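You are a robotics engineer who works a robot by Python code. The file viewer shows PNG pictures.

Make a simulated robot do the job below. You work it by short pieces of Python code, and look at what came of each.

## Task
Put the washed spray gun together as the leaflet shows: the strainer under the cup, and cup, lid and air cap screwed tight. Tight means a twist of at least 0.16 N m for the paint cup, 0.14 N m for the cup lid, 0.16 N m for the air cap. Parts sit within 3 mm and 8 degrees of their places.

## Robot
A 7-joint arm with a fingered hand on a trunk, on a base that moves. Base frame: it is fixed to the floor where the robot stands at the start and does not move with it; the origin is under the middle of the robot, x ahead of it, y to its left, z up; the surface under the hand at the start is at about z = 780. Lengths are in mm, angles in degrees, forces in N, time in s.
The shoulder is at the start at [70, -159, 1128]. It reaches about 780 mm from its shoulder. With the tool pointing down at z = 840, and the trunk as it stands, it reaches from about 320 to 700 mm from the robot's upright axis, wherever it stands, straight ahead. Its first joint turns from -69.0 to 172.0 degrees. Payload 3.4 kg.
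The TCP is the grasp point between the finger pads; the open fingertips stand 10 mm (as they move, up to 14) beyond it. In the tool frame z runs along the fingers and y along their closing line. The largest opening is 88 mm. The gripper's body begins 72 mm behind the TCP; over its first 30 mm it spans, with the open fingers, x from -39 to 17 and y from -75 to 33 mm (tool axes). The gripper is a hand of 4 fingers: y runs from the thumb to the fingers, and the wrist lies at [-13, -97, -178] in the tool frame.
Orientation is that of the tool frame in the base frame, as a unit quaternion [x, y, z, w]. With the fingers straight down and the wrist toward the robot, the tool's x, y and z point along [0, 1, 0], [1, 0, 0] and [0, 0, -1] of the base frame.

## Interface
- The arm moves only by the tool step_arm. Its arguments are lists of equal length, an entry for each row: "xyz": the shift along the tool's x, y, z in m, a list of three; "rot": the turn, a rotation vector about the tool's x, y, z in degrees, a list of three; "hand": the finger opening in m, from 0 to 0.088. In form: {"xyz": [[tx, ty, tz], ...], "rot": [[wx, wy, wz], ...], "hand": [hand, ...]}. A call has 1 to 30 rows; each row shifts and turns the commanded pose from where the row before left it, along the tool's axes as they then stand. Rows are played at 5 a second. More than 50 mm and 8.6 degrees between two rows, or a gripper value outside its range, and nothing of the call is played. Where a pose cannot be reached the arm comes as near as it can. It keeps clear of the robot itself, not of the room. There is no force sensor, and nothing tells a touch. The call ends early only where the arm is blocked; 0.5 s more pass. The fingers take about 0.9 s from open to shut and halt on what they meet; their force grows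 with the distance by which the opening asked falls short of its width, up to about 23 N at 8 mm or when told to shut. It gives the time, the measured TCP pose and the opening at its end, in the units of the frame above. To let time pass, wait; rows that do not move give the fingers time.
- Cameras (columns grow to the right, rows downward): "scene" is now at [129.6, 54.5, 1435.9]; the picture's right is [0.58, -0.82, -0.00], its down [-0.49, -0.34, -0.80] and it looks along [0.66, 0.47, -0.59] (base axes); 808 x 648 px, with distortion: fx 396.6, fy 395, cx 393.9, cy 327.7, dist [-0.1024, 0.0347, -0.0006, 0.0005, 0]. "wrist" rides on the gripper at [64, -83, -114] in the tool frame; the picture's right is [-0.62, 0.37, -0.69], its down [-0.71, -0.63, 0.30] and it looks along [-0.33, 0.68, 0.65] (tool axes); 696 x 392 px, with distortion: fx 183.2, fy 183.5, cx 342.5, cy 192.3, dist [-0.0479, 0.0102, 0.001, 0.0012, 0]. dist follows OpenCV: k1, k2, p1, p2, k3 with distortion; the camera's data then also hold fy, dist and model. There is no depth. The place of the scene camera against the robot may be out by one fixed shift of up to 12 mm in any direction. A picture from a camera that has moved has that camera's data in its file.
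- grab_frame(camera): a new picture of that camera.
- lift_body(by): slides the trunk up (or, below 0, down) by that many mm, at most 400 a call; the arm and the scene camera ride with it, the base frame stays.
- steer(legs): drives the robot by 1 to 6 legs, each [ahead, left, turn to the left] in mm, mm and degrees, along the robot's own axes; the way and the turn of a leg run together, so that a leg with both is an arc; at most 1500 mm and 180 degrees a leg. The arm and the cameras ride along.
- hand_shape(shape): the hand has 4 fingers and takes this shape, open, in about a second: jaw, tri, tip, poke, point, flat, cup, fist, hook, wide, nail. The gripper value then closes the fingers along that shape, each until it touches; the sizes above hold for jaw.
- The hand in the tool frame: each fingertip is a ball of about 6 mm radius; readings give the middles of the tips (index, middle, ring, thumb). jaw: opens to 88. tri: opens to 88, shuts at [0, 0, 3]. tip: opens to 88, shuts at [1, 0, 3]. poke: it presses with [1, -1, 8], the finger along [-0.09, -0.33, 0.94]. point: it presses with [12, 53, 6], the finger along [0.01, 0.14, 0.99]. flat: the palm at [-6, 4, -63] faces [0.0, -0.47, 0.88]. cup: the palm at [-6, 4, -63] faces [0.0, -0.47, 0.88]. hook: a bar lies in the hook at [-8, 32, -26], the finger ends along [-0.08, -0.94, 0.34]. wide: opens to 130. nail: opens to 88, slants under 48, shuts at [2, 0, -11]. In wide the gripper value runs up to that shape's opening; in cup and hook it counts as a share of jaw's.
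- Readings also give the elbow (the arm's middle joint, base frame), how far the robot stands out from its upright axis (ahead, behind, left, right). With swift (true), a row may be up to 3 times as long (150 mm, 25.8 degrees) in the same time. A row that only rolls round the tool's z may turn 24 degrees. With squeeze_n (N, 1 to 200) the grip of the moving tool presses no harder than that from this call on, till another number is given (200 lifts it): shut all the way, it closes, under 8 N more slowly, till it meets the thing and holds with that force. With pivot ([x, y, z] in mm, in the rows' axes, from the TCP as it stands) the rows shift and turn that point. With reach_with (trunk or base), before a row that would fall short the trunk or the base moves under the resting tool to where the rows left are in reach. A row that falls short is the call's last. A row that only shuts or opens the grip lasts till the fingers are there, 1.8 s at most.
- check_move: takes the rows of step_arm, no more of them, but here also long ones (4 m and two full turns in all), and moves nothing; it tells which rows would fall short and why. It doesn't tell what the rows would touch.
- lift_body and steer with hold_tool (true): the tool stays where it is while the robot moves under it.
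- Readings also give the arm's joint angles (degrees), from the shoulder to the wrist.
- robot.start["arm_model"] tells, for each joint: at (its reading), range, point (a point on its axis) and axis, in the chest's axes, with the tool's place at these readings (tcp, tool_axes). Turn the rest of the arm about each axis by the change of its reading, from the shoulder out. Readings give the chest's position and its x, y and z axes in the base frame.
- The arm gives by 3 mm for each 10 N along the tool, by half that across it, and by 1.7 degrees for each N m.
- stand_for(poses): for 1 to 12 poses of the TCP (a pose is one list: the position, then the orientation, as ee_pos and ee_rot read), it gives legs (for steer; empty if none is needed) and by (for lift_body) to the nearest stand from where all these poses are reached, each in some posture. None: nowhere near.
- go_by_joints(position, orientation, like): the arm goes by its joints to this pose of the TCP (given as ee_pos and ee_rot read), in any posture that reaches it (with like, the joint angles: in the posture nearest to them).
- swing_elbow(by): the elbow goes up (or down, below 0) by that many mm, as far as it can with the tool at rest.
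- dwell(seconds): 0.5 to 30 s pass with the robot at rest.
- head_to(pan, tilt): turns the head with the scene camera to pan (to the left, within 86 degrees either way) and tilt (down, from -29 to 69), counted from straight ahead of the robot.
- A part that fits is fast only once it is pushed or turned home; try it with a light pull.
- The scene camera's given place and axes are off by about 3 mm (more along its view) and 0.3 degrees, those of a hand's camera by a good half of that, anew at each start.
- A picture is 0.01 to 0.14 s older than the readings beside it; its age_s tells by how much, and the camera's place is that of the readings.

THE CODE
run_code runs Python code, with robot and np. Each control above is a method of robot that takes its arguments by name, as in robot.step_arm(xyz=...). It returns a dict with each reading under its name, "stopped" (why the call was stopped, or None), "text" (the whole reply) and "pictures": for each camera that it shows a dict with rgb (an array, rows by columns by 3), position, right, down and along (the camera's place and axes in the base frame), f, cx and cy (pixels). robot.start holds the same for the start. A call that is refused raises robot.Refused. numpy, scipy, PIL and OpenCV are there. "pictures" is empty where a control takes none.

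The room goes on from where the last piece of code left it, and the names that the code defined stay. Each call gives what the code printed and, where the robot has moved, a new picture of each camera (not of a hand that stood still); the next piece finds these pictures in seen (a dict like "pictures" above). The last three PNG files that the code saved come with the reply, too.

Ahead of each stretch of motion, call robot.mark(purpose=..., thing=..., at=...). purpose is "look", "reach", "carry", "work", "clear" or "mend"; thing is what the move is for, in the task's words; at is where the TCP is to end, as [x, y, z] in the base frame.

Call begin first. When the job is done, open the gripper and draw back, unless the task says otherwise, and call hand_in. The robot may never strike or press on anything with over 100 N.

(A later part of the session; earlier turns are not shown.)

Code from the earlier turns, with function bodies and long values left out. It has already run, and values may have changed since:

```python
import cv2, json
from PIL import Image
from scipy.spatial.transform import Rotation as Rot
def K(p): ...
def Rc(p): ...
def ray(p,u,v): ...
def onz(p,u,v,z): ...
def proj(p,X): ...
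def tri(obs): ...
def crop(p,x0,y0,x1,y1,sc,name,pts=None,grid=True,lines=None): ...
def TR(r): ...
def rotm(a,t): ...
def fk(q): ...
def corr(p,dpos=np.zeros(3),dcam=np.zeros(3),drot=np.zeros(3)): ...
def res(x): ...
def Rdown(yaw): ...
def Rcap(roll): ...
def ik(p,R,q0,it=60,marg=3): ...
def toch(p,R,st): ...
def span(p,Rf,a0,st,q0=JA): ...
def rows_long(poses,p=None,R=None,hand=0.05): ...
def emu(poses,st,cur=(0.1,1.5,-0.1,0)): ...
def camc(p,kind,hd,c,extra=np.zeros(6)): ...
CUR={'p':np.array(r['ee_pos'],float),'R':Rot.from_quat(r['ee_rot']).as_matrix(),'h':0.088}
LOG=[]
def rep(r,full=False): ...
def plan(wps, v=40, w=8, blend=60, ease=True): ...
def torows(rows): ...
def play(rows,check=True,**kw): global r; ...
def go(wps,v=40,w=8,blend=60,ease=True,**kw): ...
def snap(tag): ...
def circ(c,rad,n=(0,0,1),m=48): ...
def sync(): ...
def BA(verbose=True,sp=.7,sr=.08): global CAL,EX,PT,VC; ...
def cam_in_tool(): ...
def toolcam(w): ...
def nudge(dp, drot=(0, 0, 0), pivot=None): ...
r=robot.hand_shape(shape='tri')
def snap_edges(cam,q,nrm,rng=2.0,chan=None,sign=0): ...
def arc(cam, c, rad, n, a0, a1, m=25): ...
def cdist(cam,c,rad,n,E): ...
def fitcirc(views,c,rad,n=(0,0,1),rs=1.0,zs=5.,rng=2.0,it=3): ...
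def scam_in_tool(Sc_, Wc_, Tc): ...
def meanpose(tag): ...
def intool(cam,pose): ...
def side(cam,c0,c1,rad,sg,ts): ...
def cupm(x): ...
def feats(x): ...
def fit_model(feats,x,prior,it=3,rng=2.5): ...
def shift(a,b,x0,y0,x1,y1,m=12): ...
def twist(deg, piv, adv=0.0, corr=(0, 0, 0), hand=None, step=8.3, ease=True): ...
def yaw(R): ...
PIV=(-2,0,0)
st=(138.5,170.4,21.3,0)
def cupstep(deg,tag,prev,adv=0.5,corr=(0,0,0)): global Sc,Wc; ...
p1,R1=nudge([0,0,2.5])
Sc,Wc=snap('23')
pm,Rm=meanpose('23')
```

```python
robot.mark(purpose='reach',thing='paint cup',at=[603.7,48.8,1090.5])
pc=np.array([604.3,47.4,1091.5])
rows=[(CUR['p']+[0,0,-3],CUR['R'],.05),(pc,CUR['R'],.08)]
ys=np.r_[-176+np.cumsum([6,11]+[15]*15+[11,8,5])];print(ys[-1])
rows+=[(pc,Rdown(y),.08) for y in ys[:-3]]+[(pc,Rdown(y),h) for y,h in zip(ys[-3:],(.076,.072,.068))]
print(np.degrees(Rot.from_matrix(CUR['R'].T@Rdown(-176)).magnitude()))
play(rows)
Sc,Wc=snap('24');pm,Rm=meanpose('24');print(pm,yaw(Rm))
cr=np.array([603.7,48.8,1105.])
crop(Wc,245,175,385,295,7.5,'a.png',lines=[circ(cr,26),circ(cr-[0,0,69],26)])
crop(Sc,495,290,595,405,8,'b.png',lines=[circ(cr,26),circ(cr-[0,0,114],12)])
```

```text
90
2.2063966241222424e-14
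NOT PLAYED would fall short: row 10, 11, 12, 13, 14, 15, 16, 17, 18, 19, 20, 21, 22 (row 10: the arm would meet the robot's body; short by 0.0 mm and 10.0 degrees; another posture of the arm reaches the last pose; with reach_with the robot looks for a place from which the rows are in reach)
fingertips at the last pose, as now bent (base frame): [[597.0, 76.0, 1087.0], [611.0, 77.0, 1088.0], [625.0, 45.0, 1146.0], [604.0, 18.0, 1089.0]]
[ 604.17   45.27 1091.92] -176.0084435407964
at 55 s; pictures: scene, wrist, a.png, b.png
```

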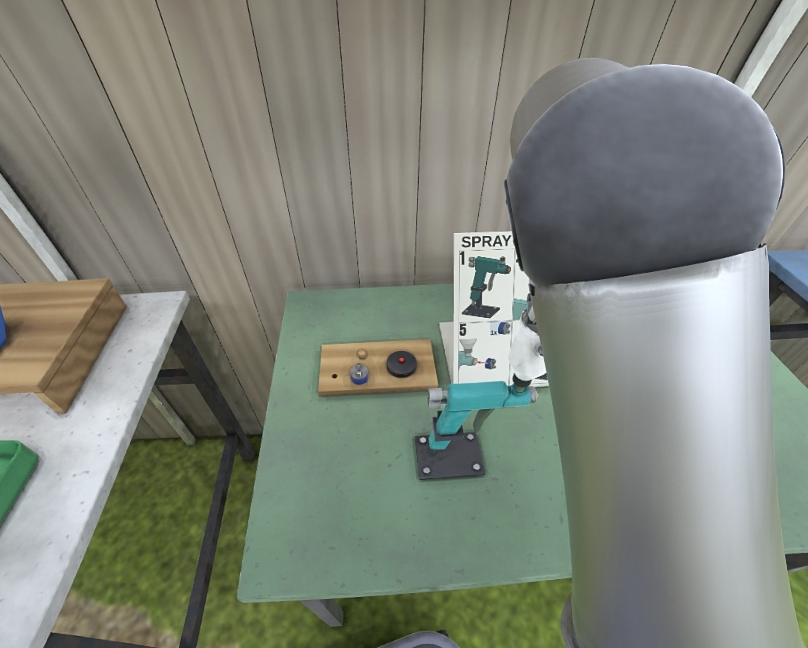

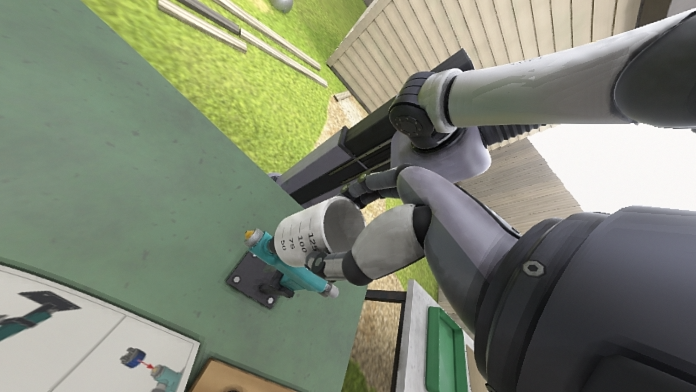

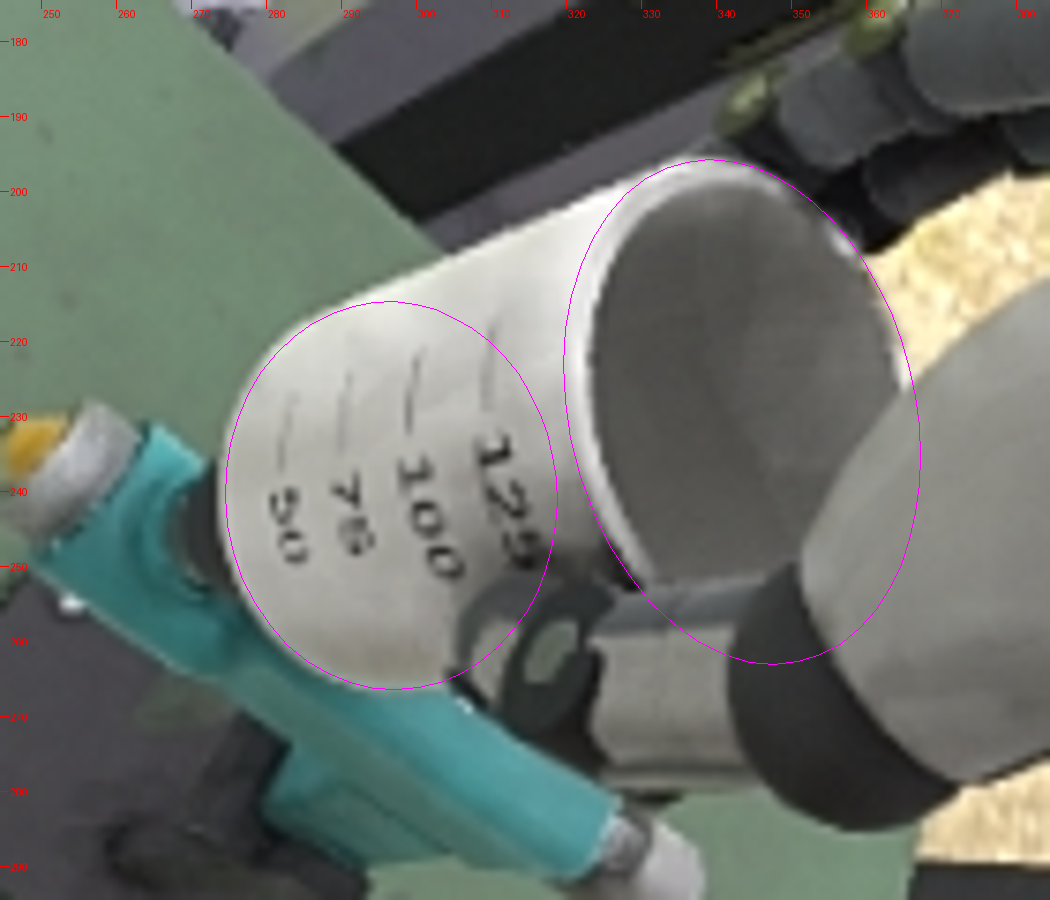

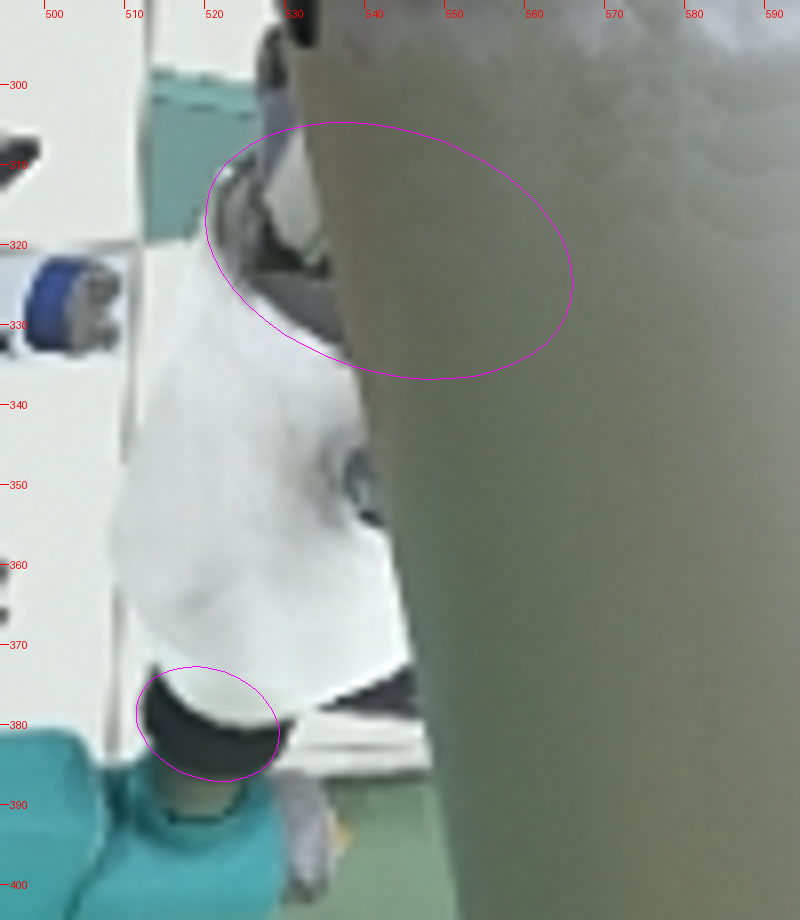

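```python
for stp in (5,7,9,11):
    rows=[(CUR['p']+[0,0,-3],CUR['R'],.05),(pc,CUR['R'],.08)]+[(pc,Rdown(-176+stp*i),.08) for i in range(1,29)]
    c=robot.check_move(**torows(rows));print(stp,-176+28*stp,c['text'][:330])
```

```text
5 -36 would fall short: row 23, 24, 25, 26, 27, 28, 29, 30 (row 23: the arm would meet the robot's body; short by 0.0 mm and 5.0 degrees; another posture of the arm reaches the last pose; with reach_with the robot looks for a place from which the rows are in reach)
fingertips at the last pose, as now bent (base frame): [[630.0, 38.0, 
7 20 would fall short: row 17, 18, 19, 20, 21, 22, 23, 24, 25, 26, 27, 28, 29, 30 (row 17: the arm would meet the robot's body; short by 0.0 mm and 7.0 degrees; another posture of the arm reaches the last pose; with reach_with the robot looks for a place from which the rows are in reach)
fingertips at the last pose, as now bent (base
9 76 would fall short: row 14, 15, 16, 17, 18, 19, 20, 21, 22, 23, 24, 25, 26, 27, 28, 29, 30 (row 14: the arm would meet the robot's body; short by 0.0 mm and 10.0 degrees; another posture of the arm reaches the last pose; with reach_with the robot looks for a place from which the rows are in reach)
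fingertips at the last pose, as n
11 132 would fall short: row 12, 13, 14, 15, 16, 17, 18, 19, 20, 21, 22, 23, 24, 25, 26, 27, 28, 29, 30 (row 12: the arm would meet the robot's body; short by 0.0 mm and 13.0 degrees; another posture of the arm reaches the last pose; with reach_with the robot looks for a place from which the rows are in reach)
fingertips at the last po
at 55 s; pictures: scene, wrist
```

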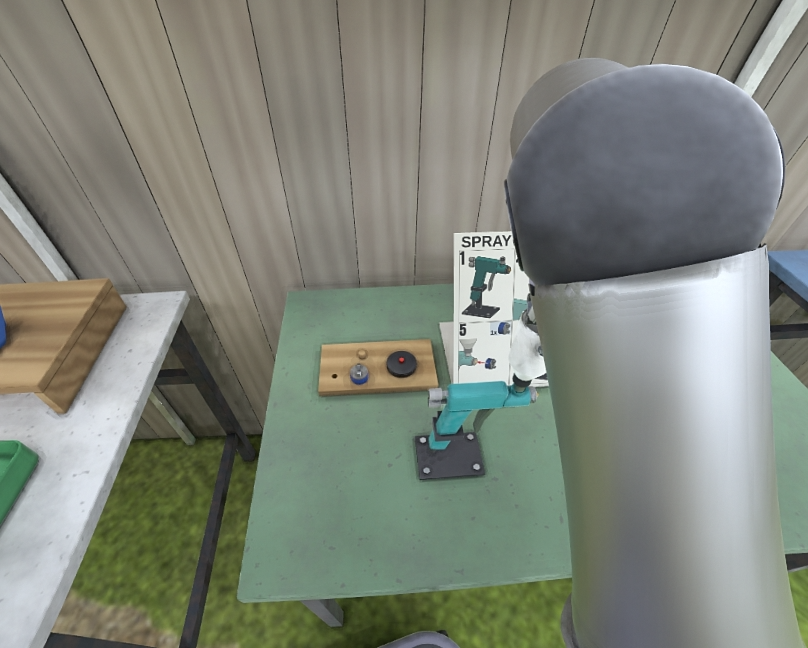

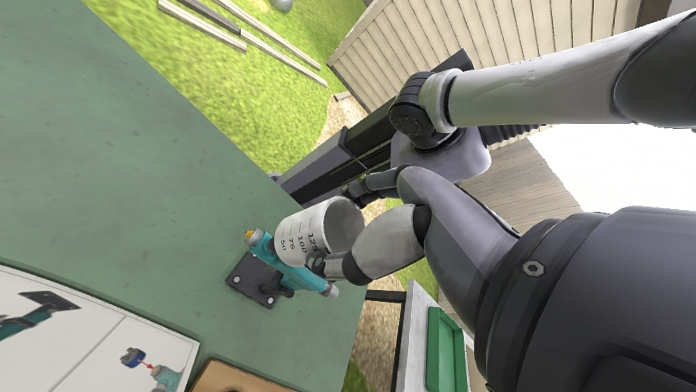

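```python
Rb=rotm([0,0,1],np.radians(21.3))
def swivel(q):
    ps=fk(q)[2];S_,E_,W_=ps[1],ps[3],ps[5];u=(W_-S_)/np.linalg.norm(W_-S_);up=np.array([0,0,1.]);up-=u*(up@u);up/=np.linalg.norm(up);lf=np.cross(up,u);e=E_-S_
    return np.degrees(np.arctan2(e@lf,e@up)),(Rb@E_+[138.5,170.4,1127]).round()
q=np.array(r['joint angles'])
for y in range(-176,60,12):
    q,ok=ik(*toch(pc,Rdown(y),st),q);print(y,ok,q.round(),swivel(q))
for c_,l in LOG[-9:]:print(round(yaw(c_['R'])),l['joint angles'],swivel(np.array(l['joint angles'])))
```

```text
-176 True [ 146.   -5.  -33.   84.   12. -105.  163.] (np.float64(22.412556794206974), array([ 422.,  121., 1346.]))
-164 True [ 147.   -6.  -30.   86.    6. -102.  155.] (np.float64(21.62221524975331), array([ 414.,  127., 1350.]))
-152 True [149.  -8. -27.  88.   1. -99. 147.] (np.float64(20.83326616467653), array([ 404.,  132., 1354.]))
-140 True [152.  -9. -24.  92.  -5. -94. 139.] (np.float64(20.014848675768917), array([ 392.,  136., 1360.]))
-128 True [155. -10. -22.  96. -10. -89. 132.] (np.float64(19.110531620531873), array([ 377.,  138., 1367.]))
-116 True [159. -11. -19. 100. -15. -83. 125.] (np.float64(18.04260813578682), array([ 361.,  137., 1375.]))
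-104 True [162. -12. -16. 105. -19. -76. 118.] (np.float64(16.716398181963303), array([ 345.,  134., 1382.]))
-92 True [167. -11. -14. 110. -24. -69. 112.] (np.float64(15.023676816275668), array([ 328.,  127., 1389.]))
-80 False [167. -20. -19. 114. -16. -59.  95.] (np.float64(25.00835550940707), array([ 309.,  161., 1381.]))
-68 False [167. -20. -20. 115. -16. -53.  84.] (np.float64(25.110637596783246), array([ 309.,  161., 1381.]))
-56 False [167. -20. -22. 116. -12. -46.  69.] (np.float64(25.376470554230576), array([ 309.,  160., 1381.]))
-44 False [167. -20. -26. 118.  -4. -39.  50.] (np.float64(25.77877299504574), array([ 309.,  158., 1382.]))
-32 False [167. -20. -31. 120.  13. -33.  21.] (np.float64(26.183776831809404), array([ 309.,  156., 1383.]))
-20 False [167. -20. -36. 123.  36. -31. -13.] (np.float64(26.392877847864188), array([ 309.,  154., 1384.]))
-8 False [167. -20. -40. 125.  55. -35. -43.] (np.float64(26.37653625455591), array([ 308.,  152., 1385.]))
4 False [167. -20. -44. 127.  65. -41. -65.] (np.float64(26.276393720608436), array([ 308.,  150., 1386.]))
16 False [167. -20. -46. 127.  69. -48. -79.] (np.float64(26.201721983980708), array([ 307.,  149., 1386.]))
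28 True [167. -20. -48. 127.  70. -54. -91.] (np.float64(26.19119291751842), array([ 307.,  149., 1386.]))
40 True [ 167.  -15.  -48.  124.   66.  -59. -100.] (np.float64(22.283847342163764), array([ 318.,  127., 1391.]))
52 True [ 166.  -10.  -47.  120.   61.  -64. -107.] (np.float64(18.38824748441276), array([ 330.,  105., 1394.]))
140 [127.4, 71.5, 71.3, 88.5, -40.0, -110.6, -88.8] (np.float64(-94.07131307836654), array([ 444., -155., 1190.]))
140 [126.8, 72.2, 70.6, 89.5, -40.6, -109.5, -89.6] (np.float64(-93.47402689753761), array([ 442., -157., 1187.]))
140 [126.7, 72.4, 70.6, 89.7, -40.7, -109.2, -89.7] (np.float64(-93.49876729697128), array([ 442., -158., 1186.]))
65 [137.3, 94.5, 72.8, 116.3, -67.7, -82.5, -16.9] (np.float64(-109.1326450263376), array([ 372., -209., 1126.]))
-20 [136.5, 82.1, 73.6, 132.5, -103.9, -106.4, 82.7] (np.float64(-95.76917278497396), array([ 407., -187., 1170.]))
-110 [158.8, 37.1, 22.9, 103.6, -56.9, -107.8, 158.8] (np.float64(-44.728272236094455), array([ 419.,  -61., 1332.]))
-176 [149.6, -0.3, -27.2, 86.0, 7.1, -103.5, 168.1] (np.float64(14.355350384220404), array([ 417.,   98., 1356.]))
-176 [147.9, -3.6, -31.5, 86.0, 10.5, -104.3, 164.3] (np.float64(19.907638051149767), array([ 417.,  113., 1352.]))
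-176 [147.1, -5.0, -33.2, 85.8, 11.8, -104.9, 162.8] (np.float64(22.232349086420932), array([ 418.,  120., 1350.]))
at 55 s; pictures: none, as the robot has not moved
```

```python
robot.mark(purpose='reach',thing='paint cup',at=[603.7,48.8,1090.5])
pc=np.array([604.2,47.2,1091.5])
rows=[(CUR['p']+[0,0,-3],CUR['R'],.06),(pc,CUR['R'],.074)]
ys=np.r_[-176+np.cumsum([7,13,15,15,15,15,10])];print(ys[-1])
rows+=[(pc,Rdown(y),h) for y,h in zip(ys,[.074]*5+[.07,.066])]
play(rows)
Sc,Wc=snap('24');pm,Rm=meanpose('24');print(pm,yaw(Rm),swivel(np.array(r['joint angles'])))
cr=np.array([603.7,48.8,1105.])
crop(Wc,245,175,385,295,7.5,'a.png',lines=[circ(cr,26),circ(cr-[0,0,69],26)])
```

```text
-86
t 57.3 pos [ 601.7   49.  1090.7] err [-2.5  1.8 -0.8] rot err(tool) [-0.11 -0.   -0.47] w 68.3 stop None 
  tips [[6.9, 39.1, 3.4], [-7.0, 38.2, 2.4], [-21.3, -6.3, -46.6], [-0.3, -37.4, 2.7]] q [169.7, -11.6, -12.5, 113.6, -26.1, -65.2, 108.6] elb [318.8, 126.0, 1394.0]
[ 603.08   49.37 1090.87] -85.57848119734274 (np.float64(14.643985415386586), array([ 314.,  124., 1393.]))
at 57 s; pictures: scene, wrist, a.png
```

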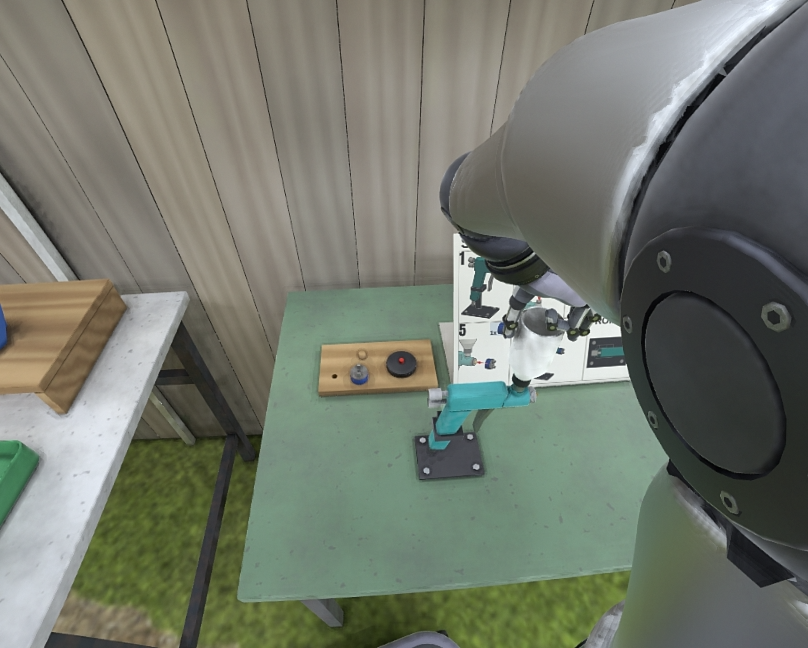

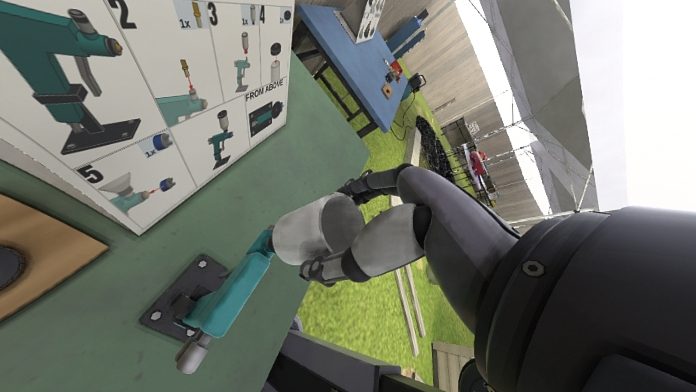

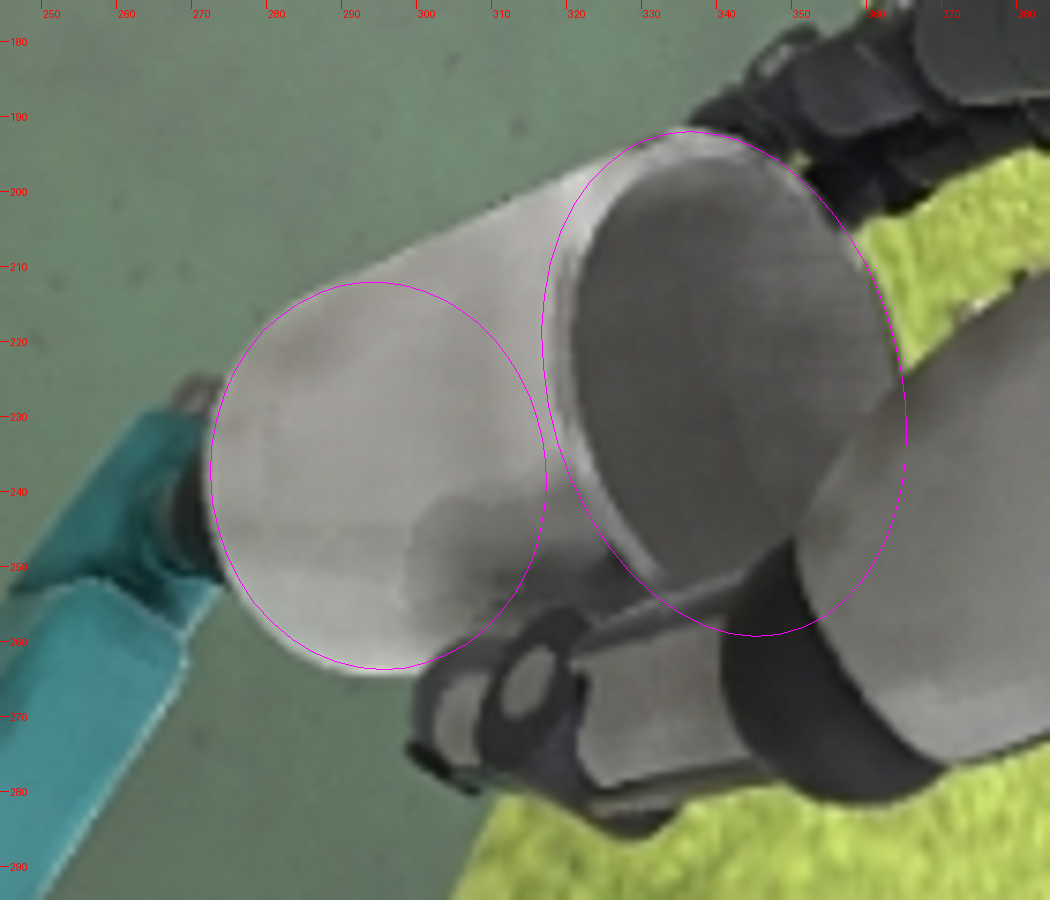

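```python
robot.mark(purpose='work',thing='paint cup',at=[603.7,48.8,1090])
PIV=(0,0,0)
CUR_=dict(CUR)
rows=[(CUR['p']+[0.5,-0.3,0],CUR['R'],0.)]
CUR['p']=rows[0][0];CUR['h']=0.
rows+=twist(90,PIV,adv=0.8)
CUR.update(CUR_)
play(rows,squeeze_n=12)
Sc,Wc=snap('25');pm,Rm=meanpose('25');print(pm,yaw(Rm),swivel(np.array(r['joint angles'])))
print('neck in scene',shift(S21,S25,509,370,532,383),'gun',shift(S21,S25,440,380,505,420))
crop(Wc,245,175,385,295,7.5,'a.png')
crop(Sc,495,290,595,405,8,'b.png')
```

```text
t 61.2 pos [ 603.4   48.5 1089.8] err [-1.3  1.6 -0.9] rot err(tool) [-0.16 -0.17 -0.3 ] w 45.1 stop None 
  tips [[6.9, 27.5, 3.0], [-7.0, 29.4, 3.2], [-21.3, -4.4, -55.9], [0.0, -30.3, 3.0]] q [145.9, -6.5, -34.3, 86.0, 13.2, -104.7, 161.7] elb [421.9, 130.1, 1345.9]
[ 604.36   48.3  1090.02] -175.70177374728706 (np.float64(24.43854536455445), array([ 419.,  128., 1346.]))
neck in scene [-0.62  0.98  0.93] gun [-0.29  0.62  0.96]
at 61 s; pictures: scene, wrist, a.png, b.png
```

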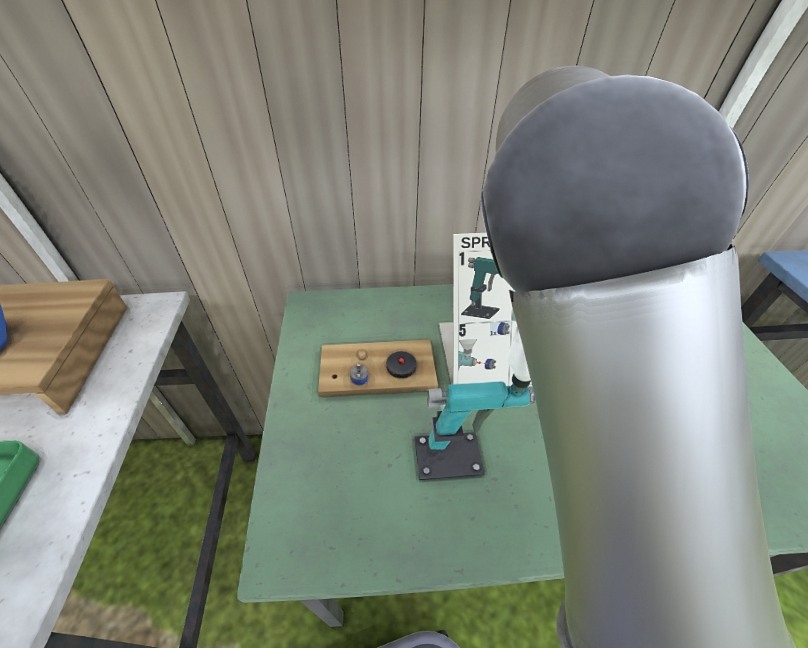

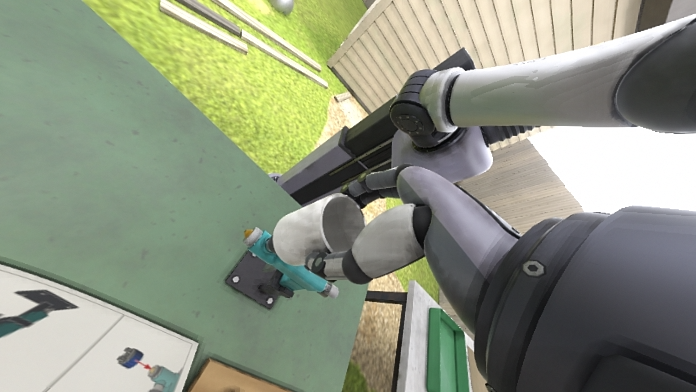

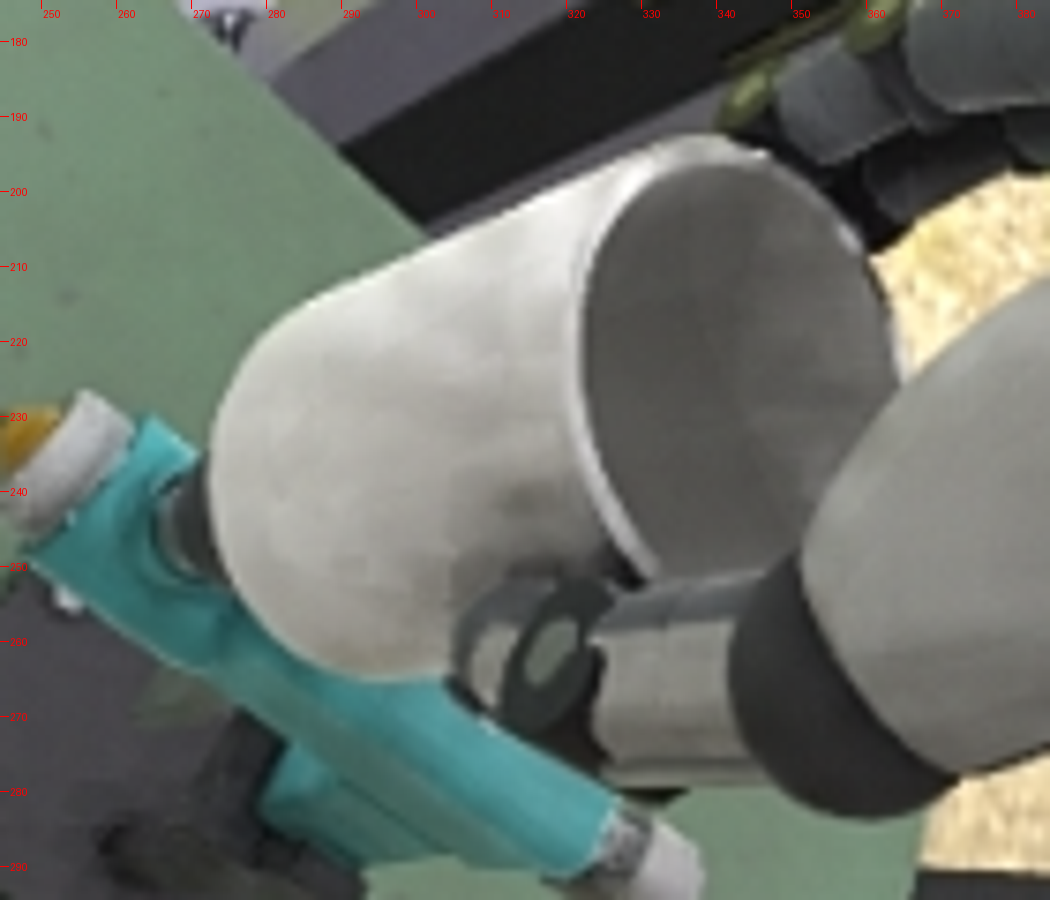

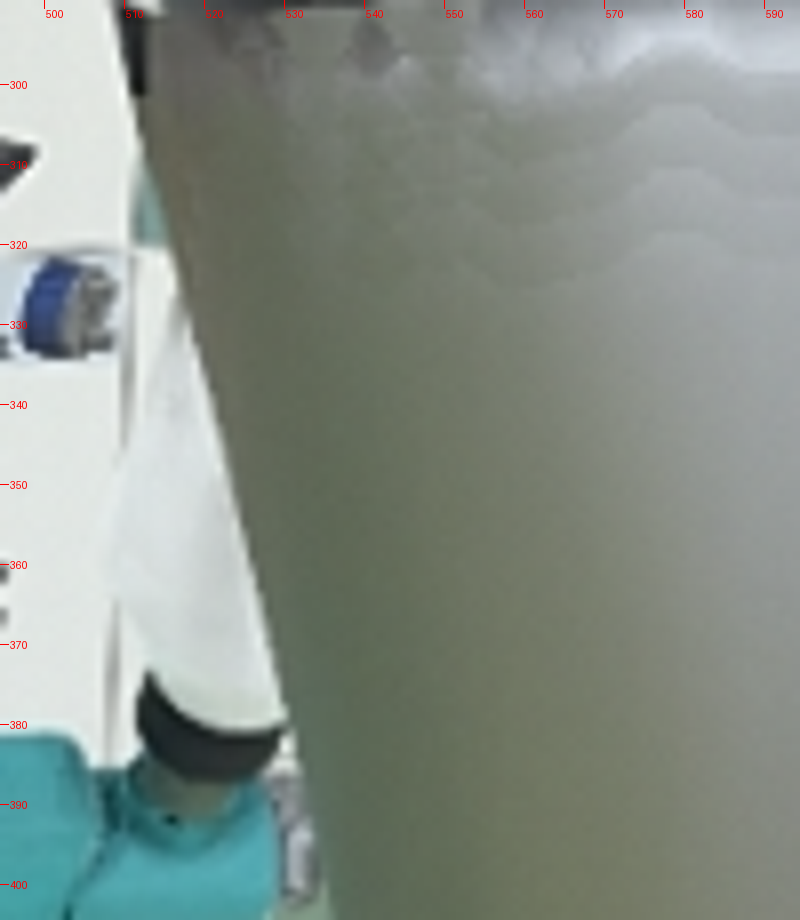

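```python
robot.mark(purpose='reach',thing='paint cup',at=[603.7,48.8,1090])
pc=CUR['p']+[0,0,0]
rows=[(pc,CUR['R'],.07)]
ys=np.r_[-176+np.cumsum([7,13,15,15,15,13,8])];print(ys[-1])
rows+=[(pc,Rdown(y),h) for y,h in zip(ys,[.072]*5+[.068,.064])]
if play(rows) is not None:
    Sc,Wc=snap('26');pm,Rm=meanpose('26');print(pm,yaw(Rm),swivel(np.array(r['joint angles'])))
    crop(Sc,495,290,595,405,8,'c.png')
    robot.mark(purpose='work',thing='paint cup',at=[603.7,48.8,1090])
    play([(pc,CUR['R'],0.)]+twist(84,PIV,adv=0.6,hand=0.),squeeze_n=12)
    Sc,Wc=snap('27');pm,Rm=meanpose('27');print(pm,yaw(Rm),swivel(np.array(r['joint angles'])))
    print('neck in scene',shift(S21,S27,509,370,526,383),'gun',shift(S21,S27,440,380,505,420))
    crop(Wc,245,175,385,295,7.5,'a.png')
    crop(Sc,495,290,595,405,8,'b.png')
```

```text
-90
t 64.2 pos [ 603.3   47.  1089.7] err [-1.4  0.1 -1. ] rot err(tool) [-0.11 -0.   -0.34] w 64.9 stop None 
  tips [[6.9, 38.3, 3.7], [-6.7, 37.0, 3.1], [-21.2, -6.1, -48.2], [-0.2, -35.5, 2.5]] q [167.7, -13.0, -14.3, 111.9, -23.2, -66.8, 109.4] elb [322.2, 136.3, 1388.5]
[ 604.13   47.62 1089.95] -89.6613229381949 (np.float64(16.750733064212188), array([ 320.,  132., 1389.]))
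t 67.9 pos [ 603.5   48.3 1089.7] err [-1.2  1.4 -0.4] rot err(tool) [-0.08 -0.09 -0.32] w 44.6 stop None 
  tips [[7.7, 26.7, 3.9], [-6.6, 28.5, 3.6], [-19.9, -4.1, -55.0], [-0.1, -29.9, 2.8]] q [146.2, -6.6, -33.7, 86.1, 12.1, -104.3, 160.5] elb [419.1, 128.2, 1349.2]
[ 603.15   47.87 1089.79] -173.7453204853241 (np.float64(24.105361206195973), array([ 418.,  128., 1347.]))
neck in scene [-0.27  0.3   1.  ] gun [-0.22 -0.12  0.99]
at 68 s; pictures: scene, wrist, c.png, a.png, b.png
```

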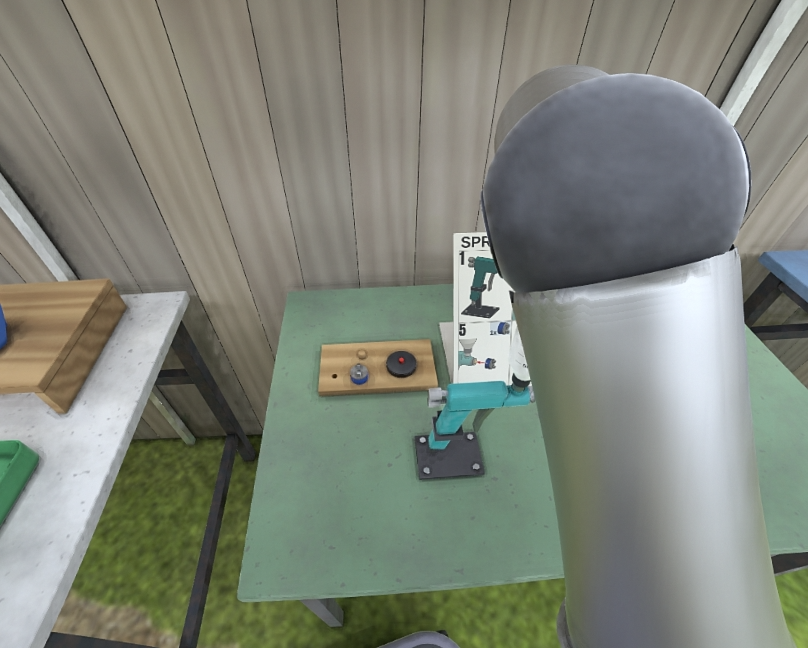

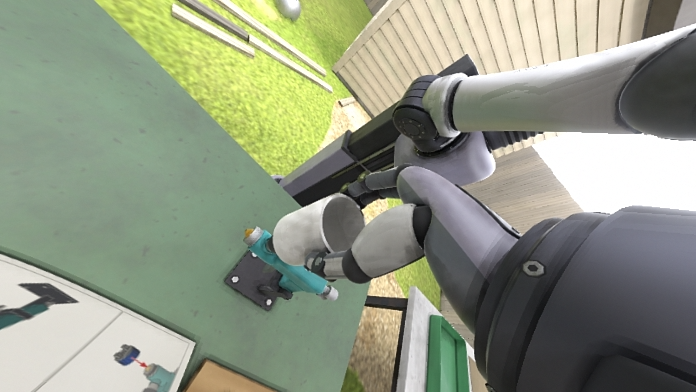

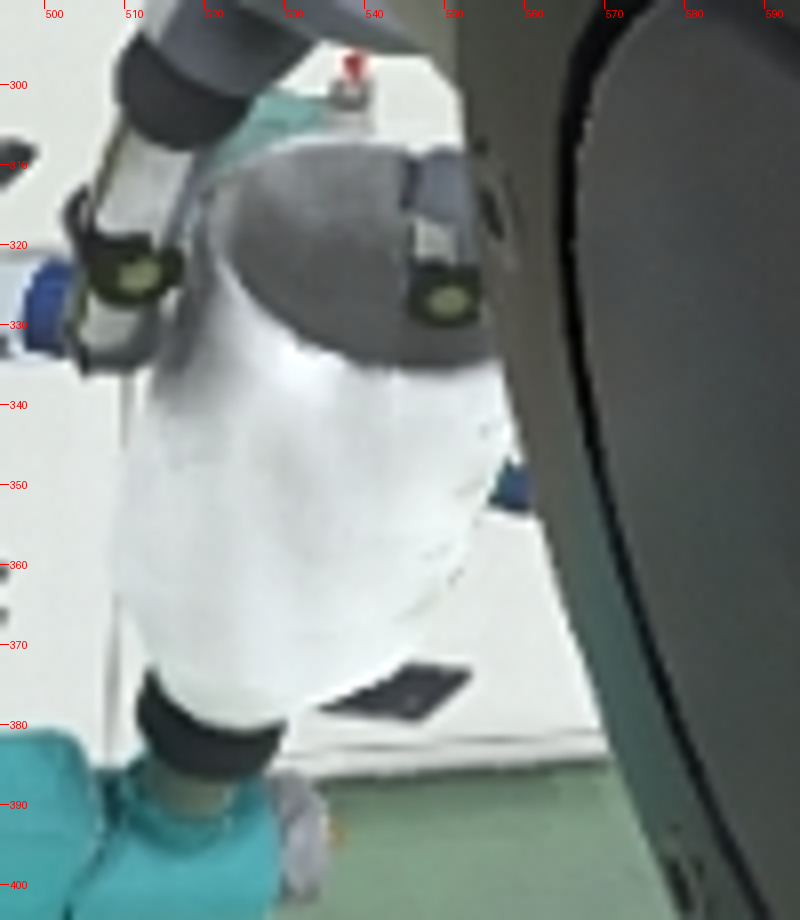

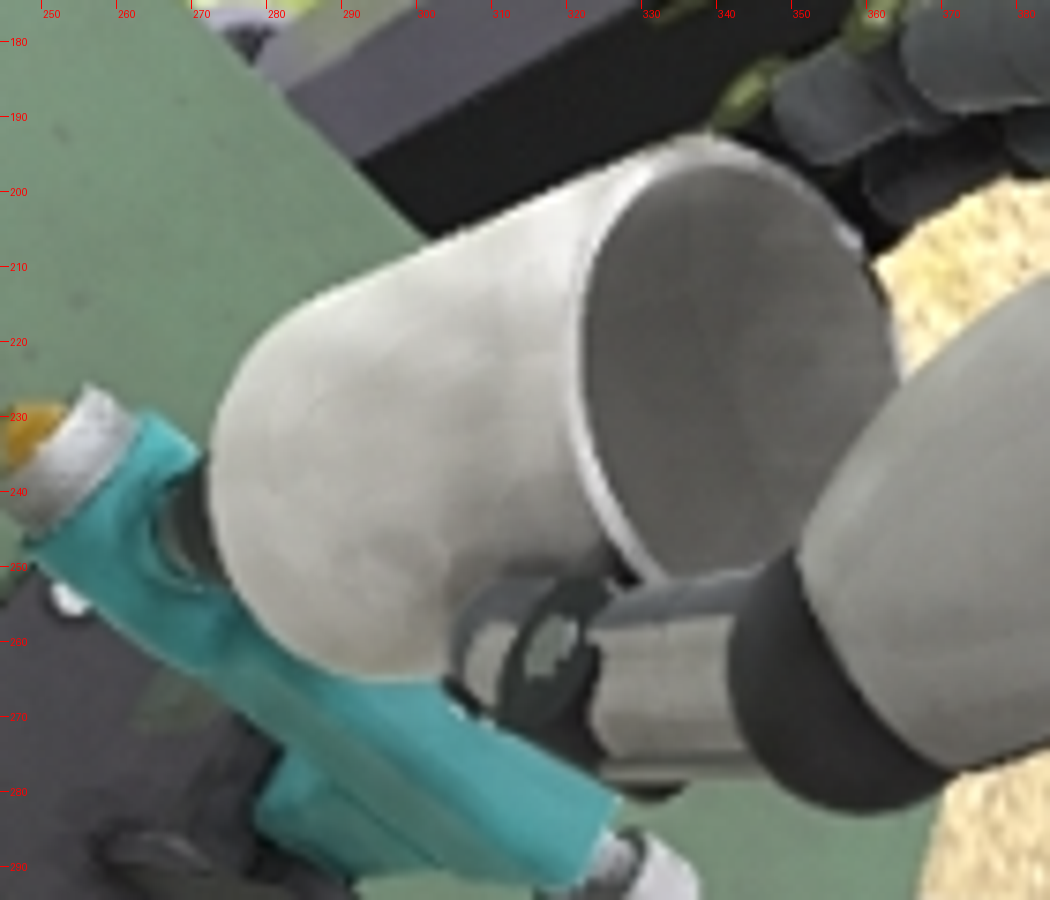

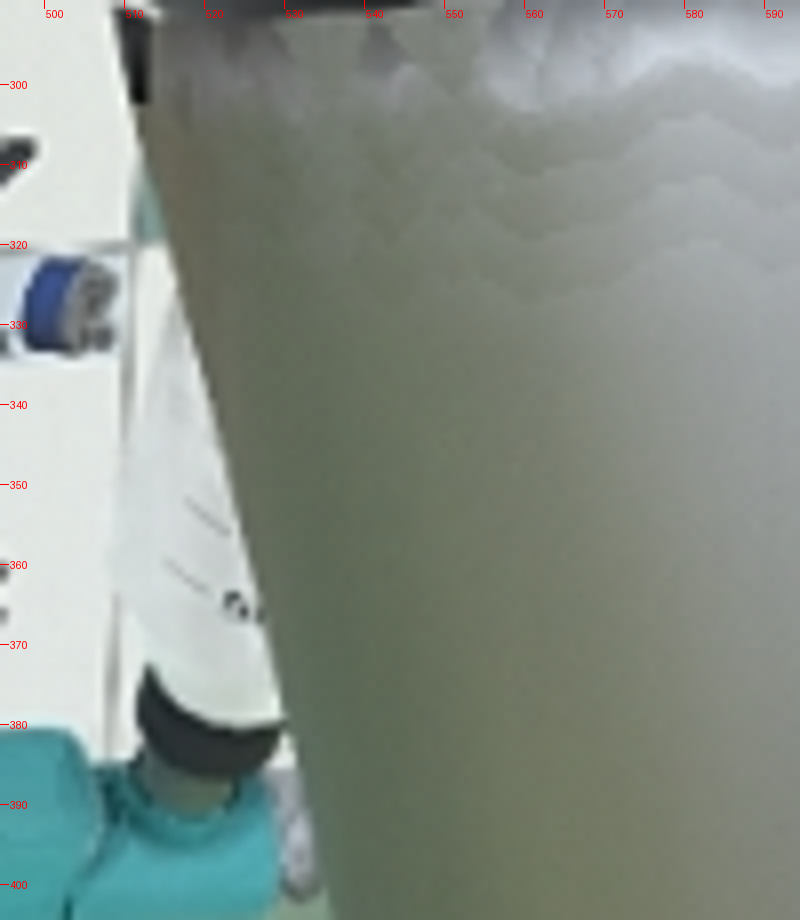

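```python
def oncyl(cam,u,v,c=(603.7,48.8),rad=25.5):
    o,d=ray(cam,u,v);oo=o[:2]-c;a=d[:2]@d[:2];b=oo@d[:2];t=(-b-np.sqrt(b*b-a*(oo@oo-rad*rad)))/a;X=o+t*d
    return round(float(np.degrees(np.arctan2(X[1]-c[1],X[0]-c[0]))),1),round(float(X[2]),1)
W21c=camc(W21,'w',0,CAL)
print('W21 tick50',oncyl(W21c,245+315/8-.5,185+335/8-.5),oncyl(W21c,245+303/8-.5,185+415/8-.5),'5',oncyl(W21c,245+310/8-.5,185+460/8-.5),'tick75',oncyl(W21c,245+382/8-.5,185+315/8-.5),oncyl(W21c,245+368/8-.5,185+398/8-.5))
print('S27 tick50',oncyl(Sc,495+165/8-.5,290+562/8-.5),oncyl(Sc,495+210/8-.5,290+597/8-.5),'5',oncyl(Sc,495+235/8-.5,290+605/8-.5),'tick75',oncyl(Sc,495+185/8-.5,290+498/8-.5),oncyl(Sc,495+230/8-.5,290+535/8-.5))
crop(W20,20,140,150,290,7,'a.png',grid=False)
crop(W24,70,120,190,230,8,'b.png',grid=False)
```

```text
W21 tick50 (-64.1, 1052.5) (-44.4, 1051.8) 5 (-33.4, 1052.1) tick75 (-62.7, 1067.4) (-43.8, 1065.9)
S27 tick50 (123.2, 1049.1) (142.8, 1048.8) 5 (151.6, 1049.6) tick75 (122.5, 1063.8) (142.1, 1063.2)
at 68 s; pictures: a.png, b.png
```

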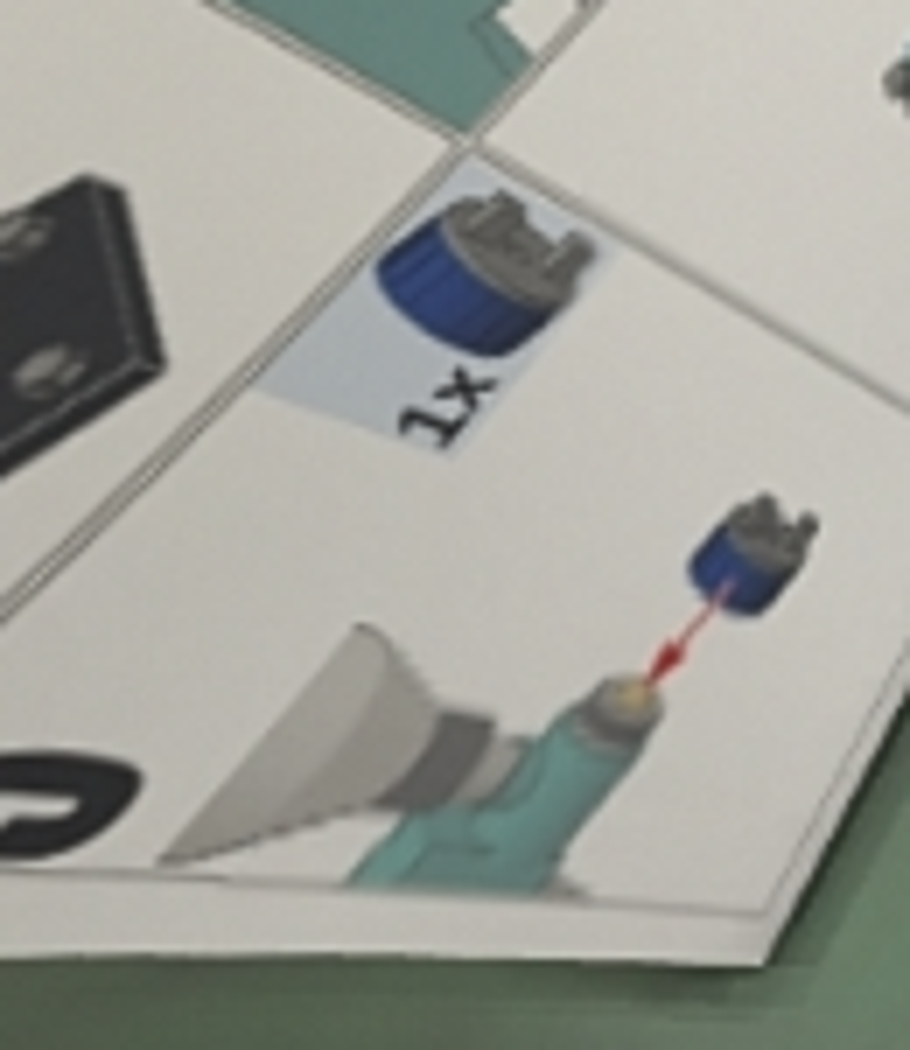

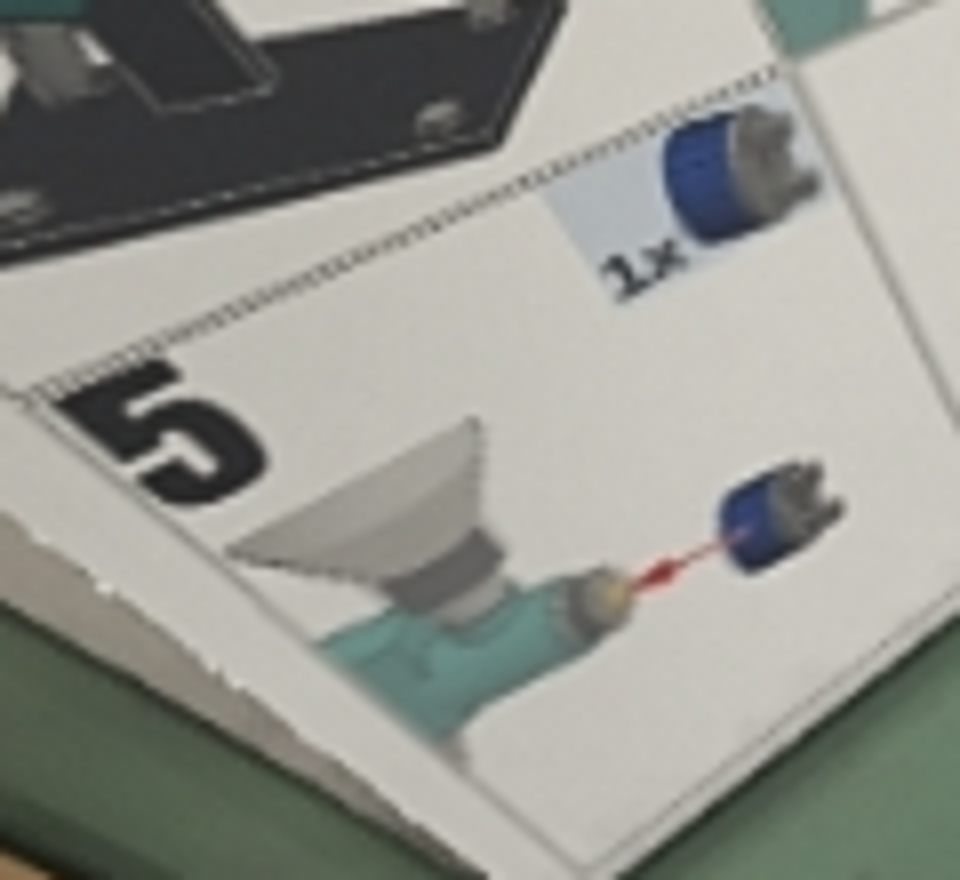

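```python
TL=tri([(VC['S1'],393.8,184.2),(VC['S2'],453.2,233.6),(VC['W0'],281,17)]);BR=tri([(VC['S1'],583,331),(VC['S2'],654.8,378),(VC['W0'],320,219.5)]);TRt=tri([(VC['S2'],676.5,228.3),(VC['W0'],393.5,159)]);BL=tri([(VC['W0'],199.5,120),(camc(W19,'w',0,CAL),226,190),(camc(W20,'w',0,CAL),130,278)])
print(TL,BR,TRt,BL,sep='\n')
ex=(BR[0]-BL[0]);ex/=np.linalg.norm(ex);ey=BL[0]-TL[0];Hh=np.linalg.norm(ey);ey-=ex*(ey@ex);ey/=np.linalg.norm(ey)
def rect(cam,a0,a1,b0,b1,sc):
    A,B=np.meshgrid(np.arange(a0,a1,1/sc),np.arange(b0,b1,1/sc));X=TL[0]+A[...,None]*ex+B[...,None]*ey
    q=proj(cam,X.reshape(-1,3)).reshape(*A.shape,2).astype(np.float32);return cv2.remap(cam['rgb'],q[...,0],q[...,1],cv2.INTER_CUBIC)
ims=[rect(camc(w,'w',0,CAL),0,110,Hh-140,Hh-20,5) for w in (W20,W24)]
Image.fromarray(np.hstack(ims)).save('a.png')
S26c=camc(S26,'s',21.3,CAL)
crop(Sc,500,362,540,402,22,'b.png',lines=[circ([603.7,48.8,z],rr) for z,rr in((990,12),(977,8.3))])
ims=[rect(camc(w,'w',0,CAL),100,230,Hh-270,Hh-130,4) for w in (W20,W24)]
Image.fromarray(np.hstack(ims)).save('c.png')
```

```text
(array([ 876.35,  129.8 , 1045.2 ]), [array([-0.04,  0.19]), array([ 0.05, -0.13]), array([ 0.04, -0.06])])
(array([ 769.65, -302.57,  793.18]), [array([-0.51, -0.14]), array([-0.15, -0.11]), array([0.18, 0.39])])
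(array([ 914.94, -282.37, 1050.76]), [array([-0.4 ,  0.56]), array([ 0.4, -0.1])])
(array([723.42, 111.54, 793.12]), [array([ 0.19, -0.3 ]), array([-1.09, -0.01]), array([ 0.92, -1.53])])
at 68 s; pictures: a.png, b.png, c.png
```

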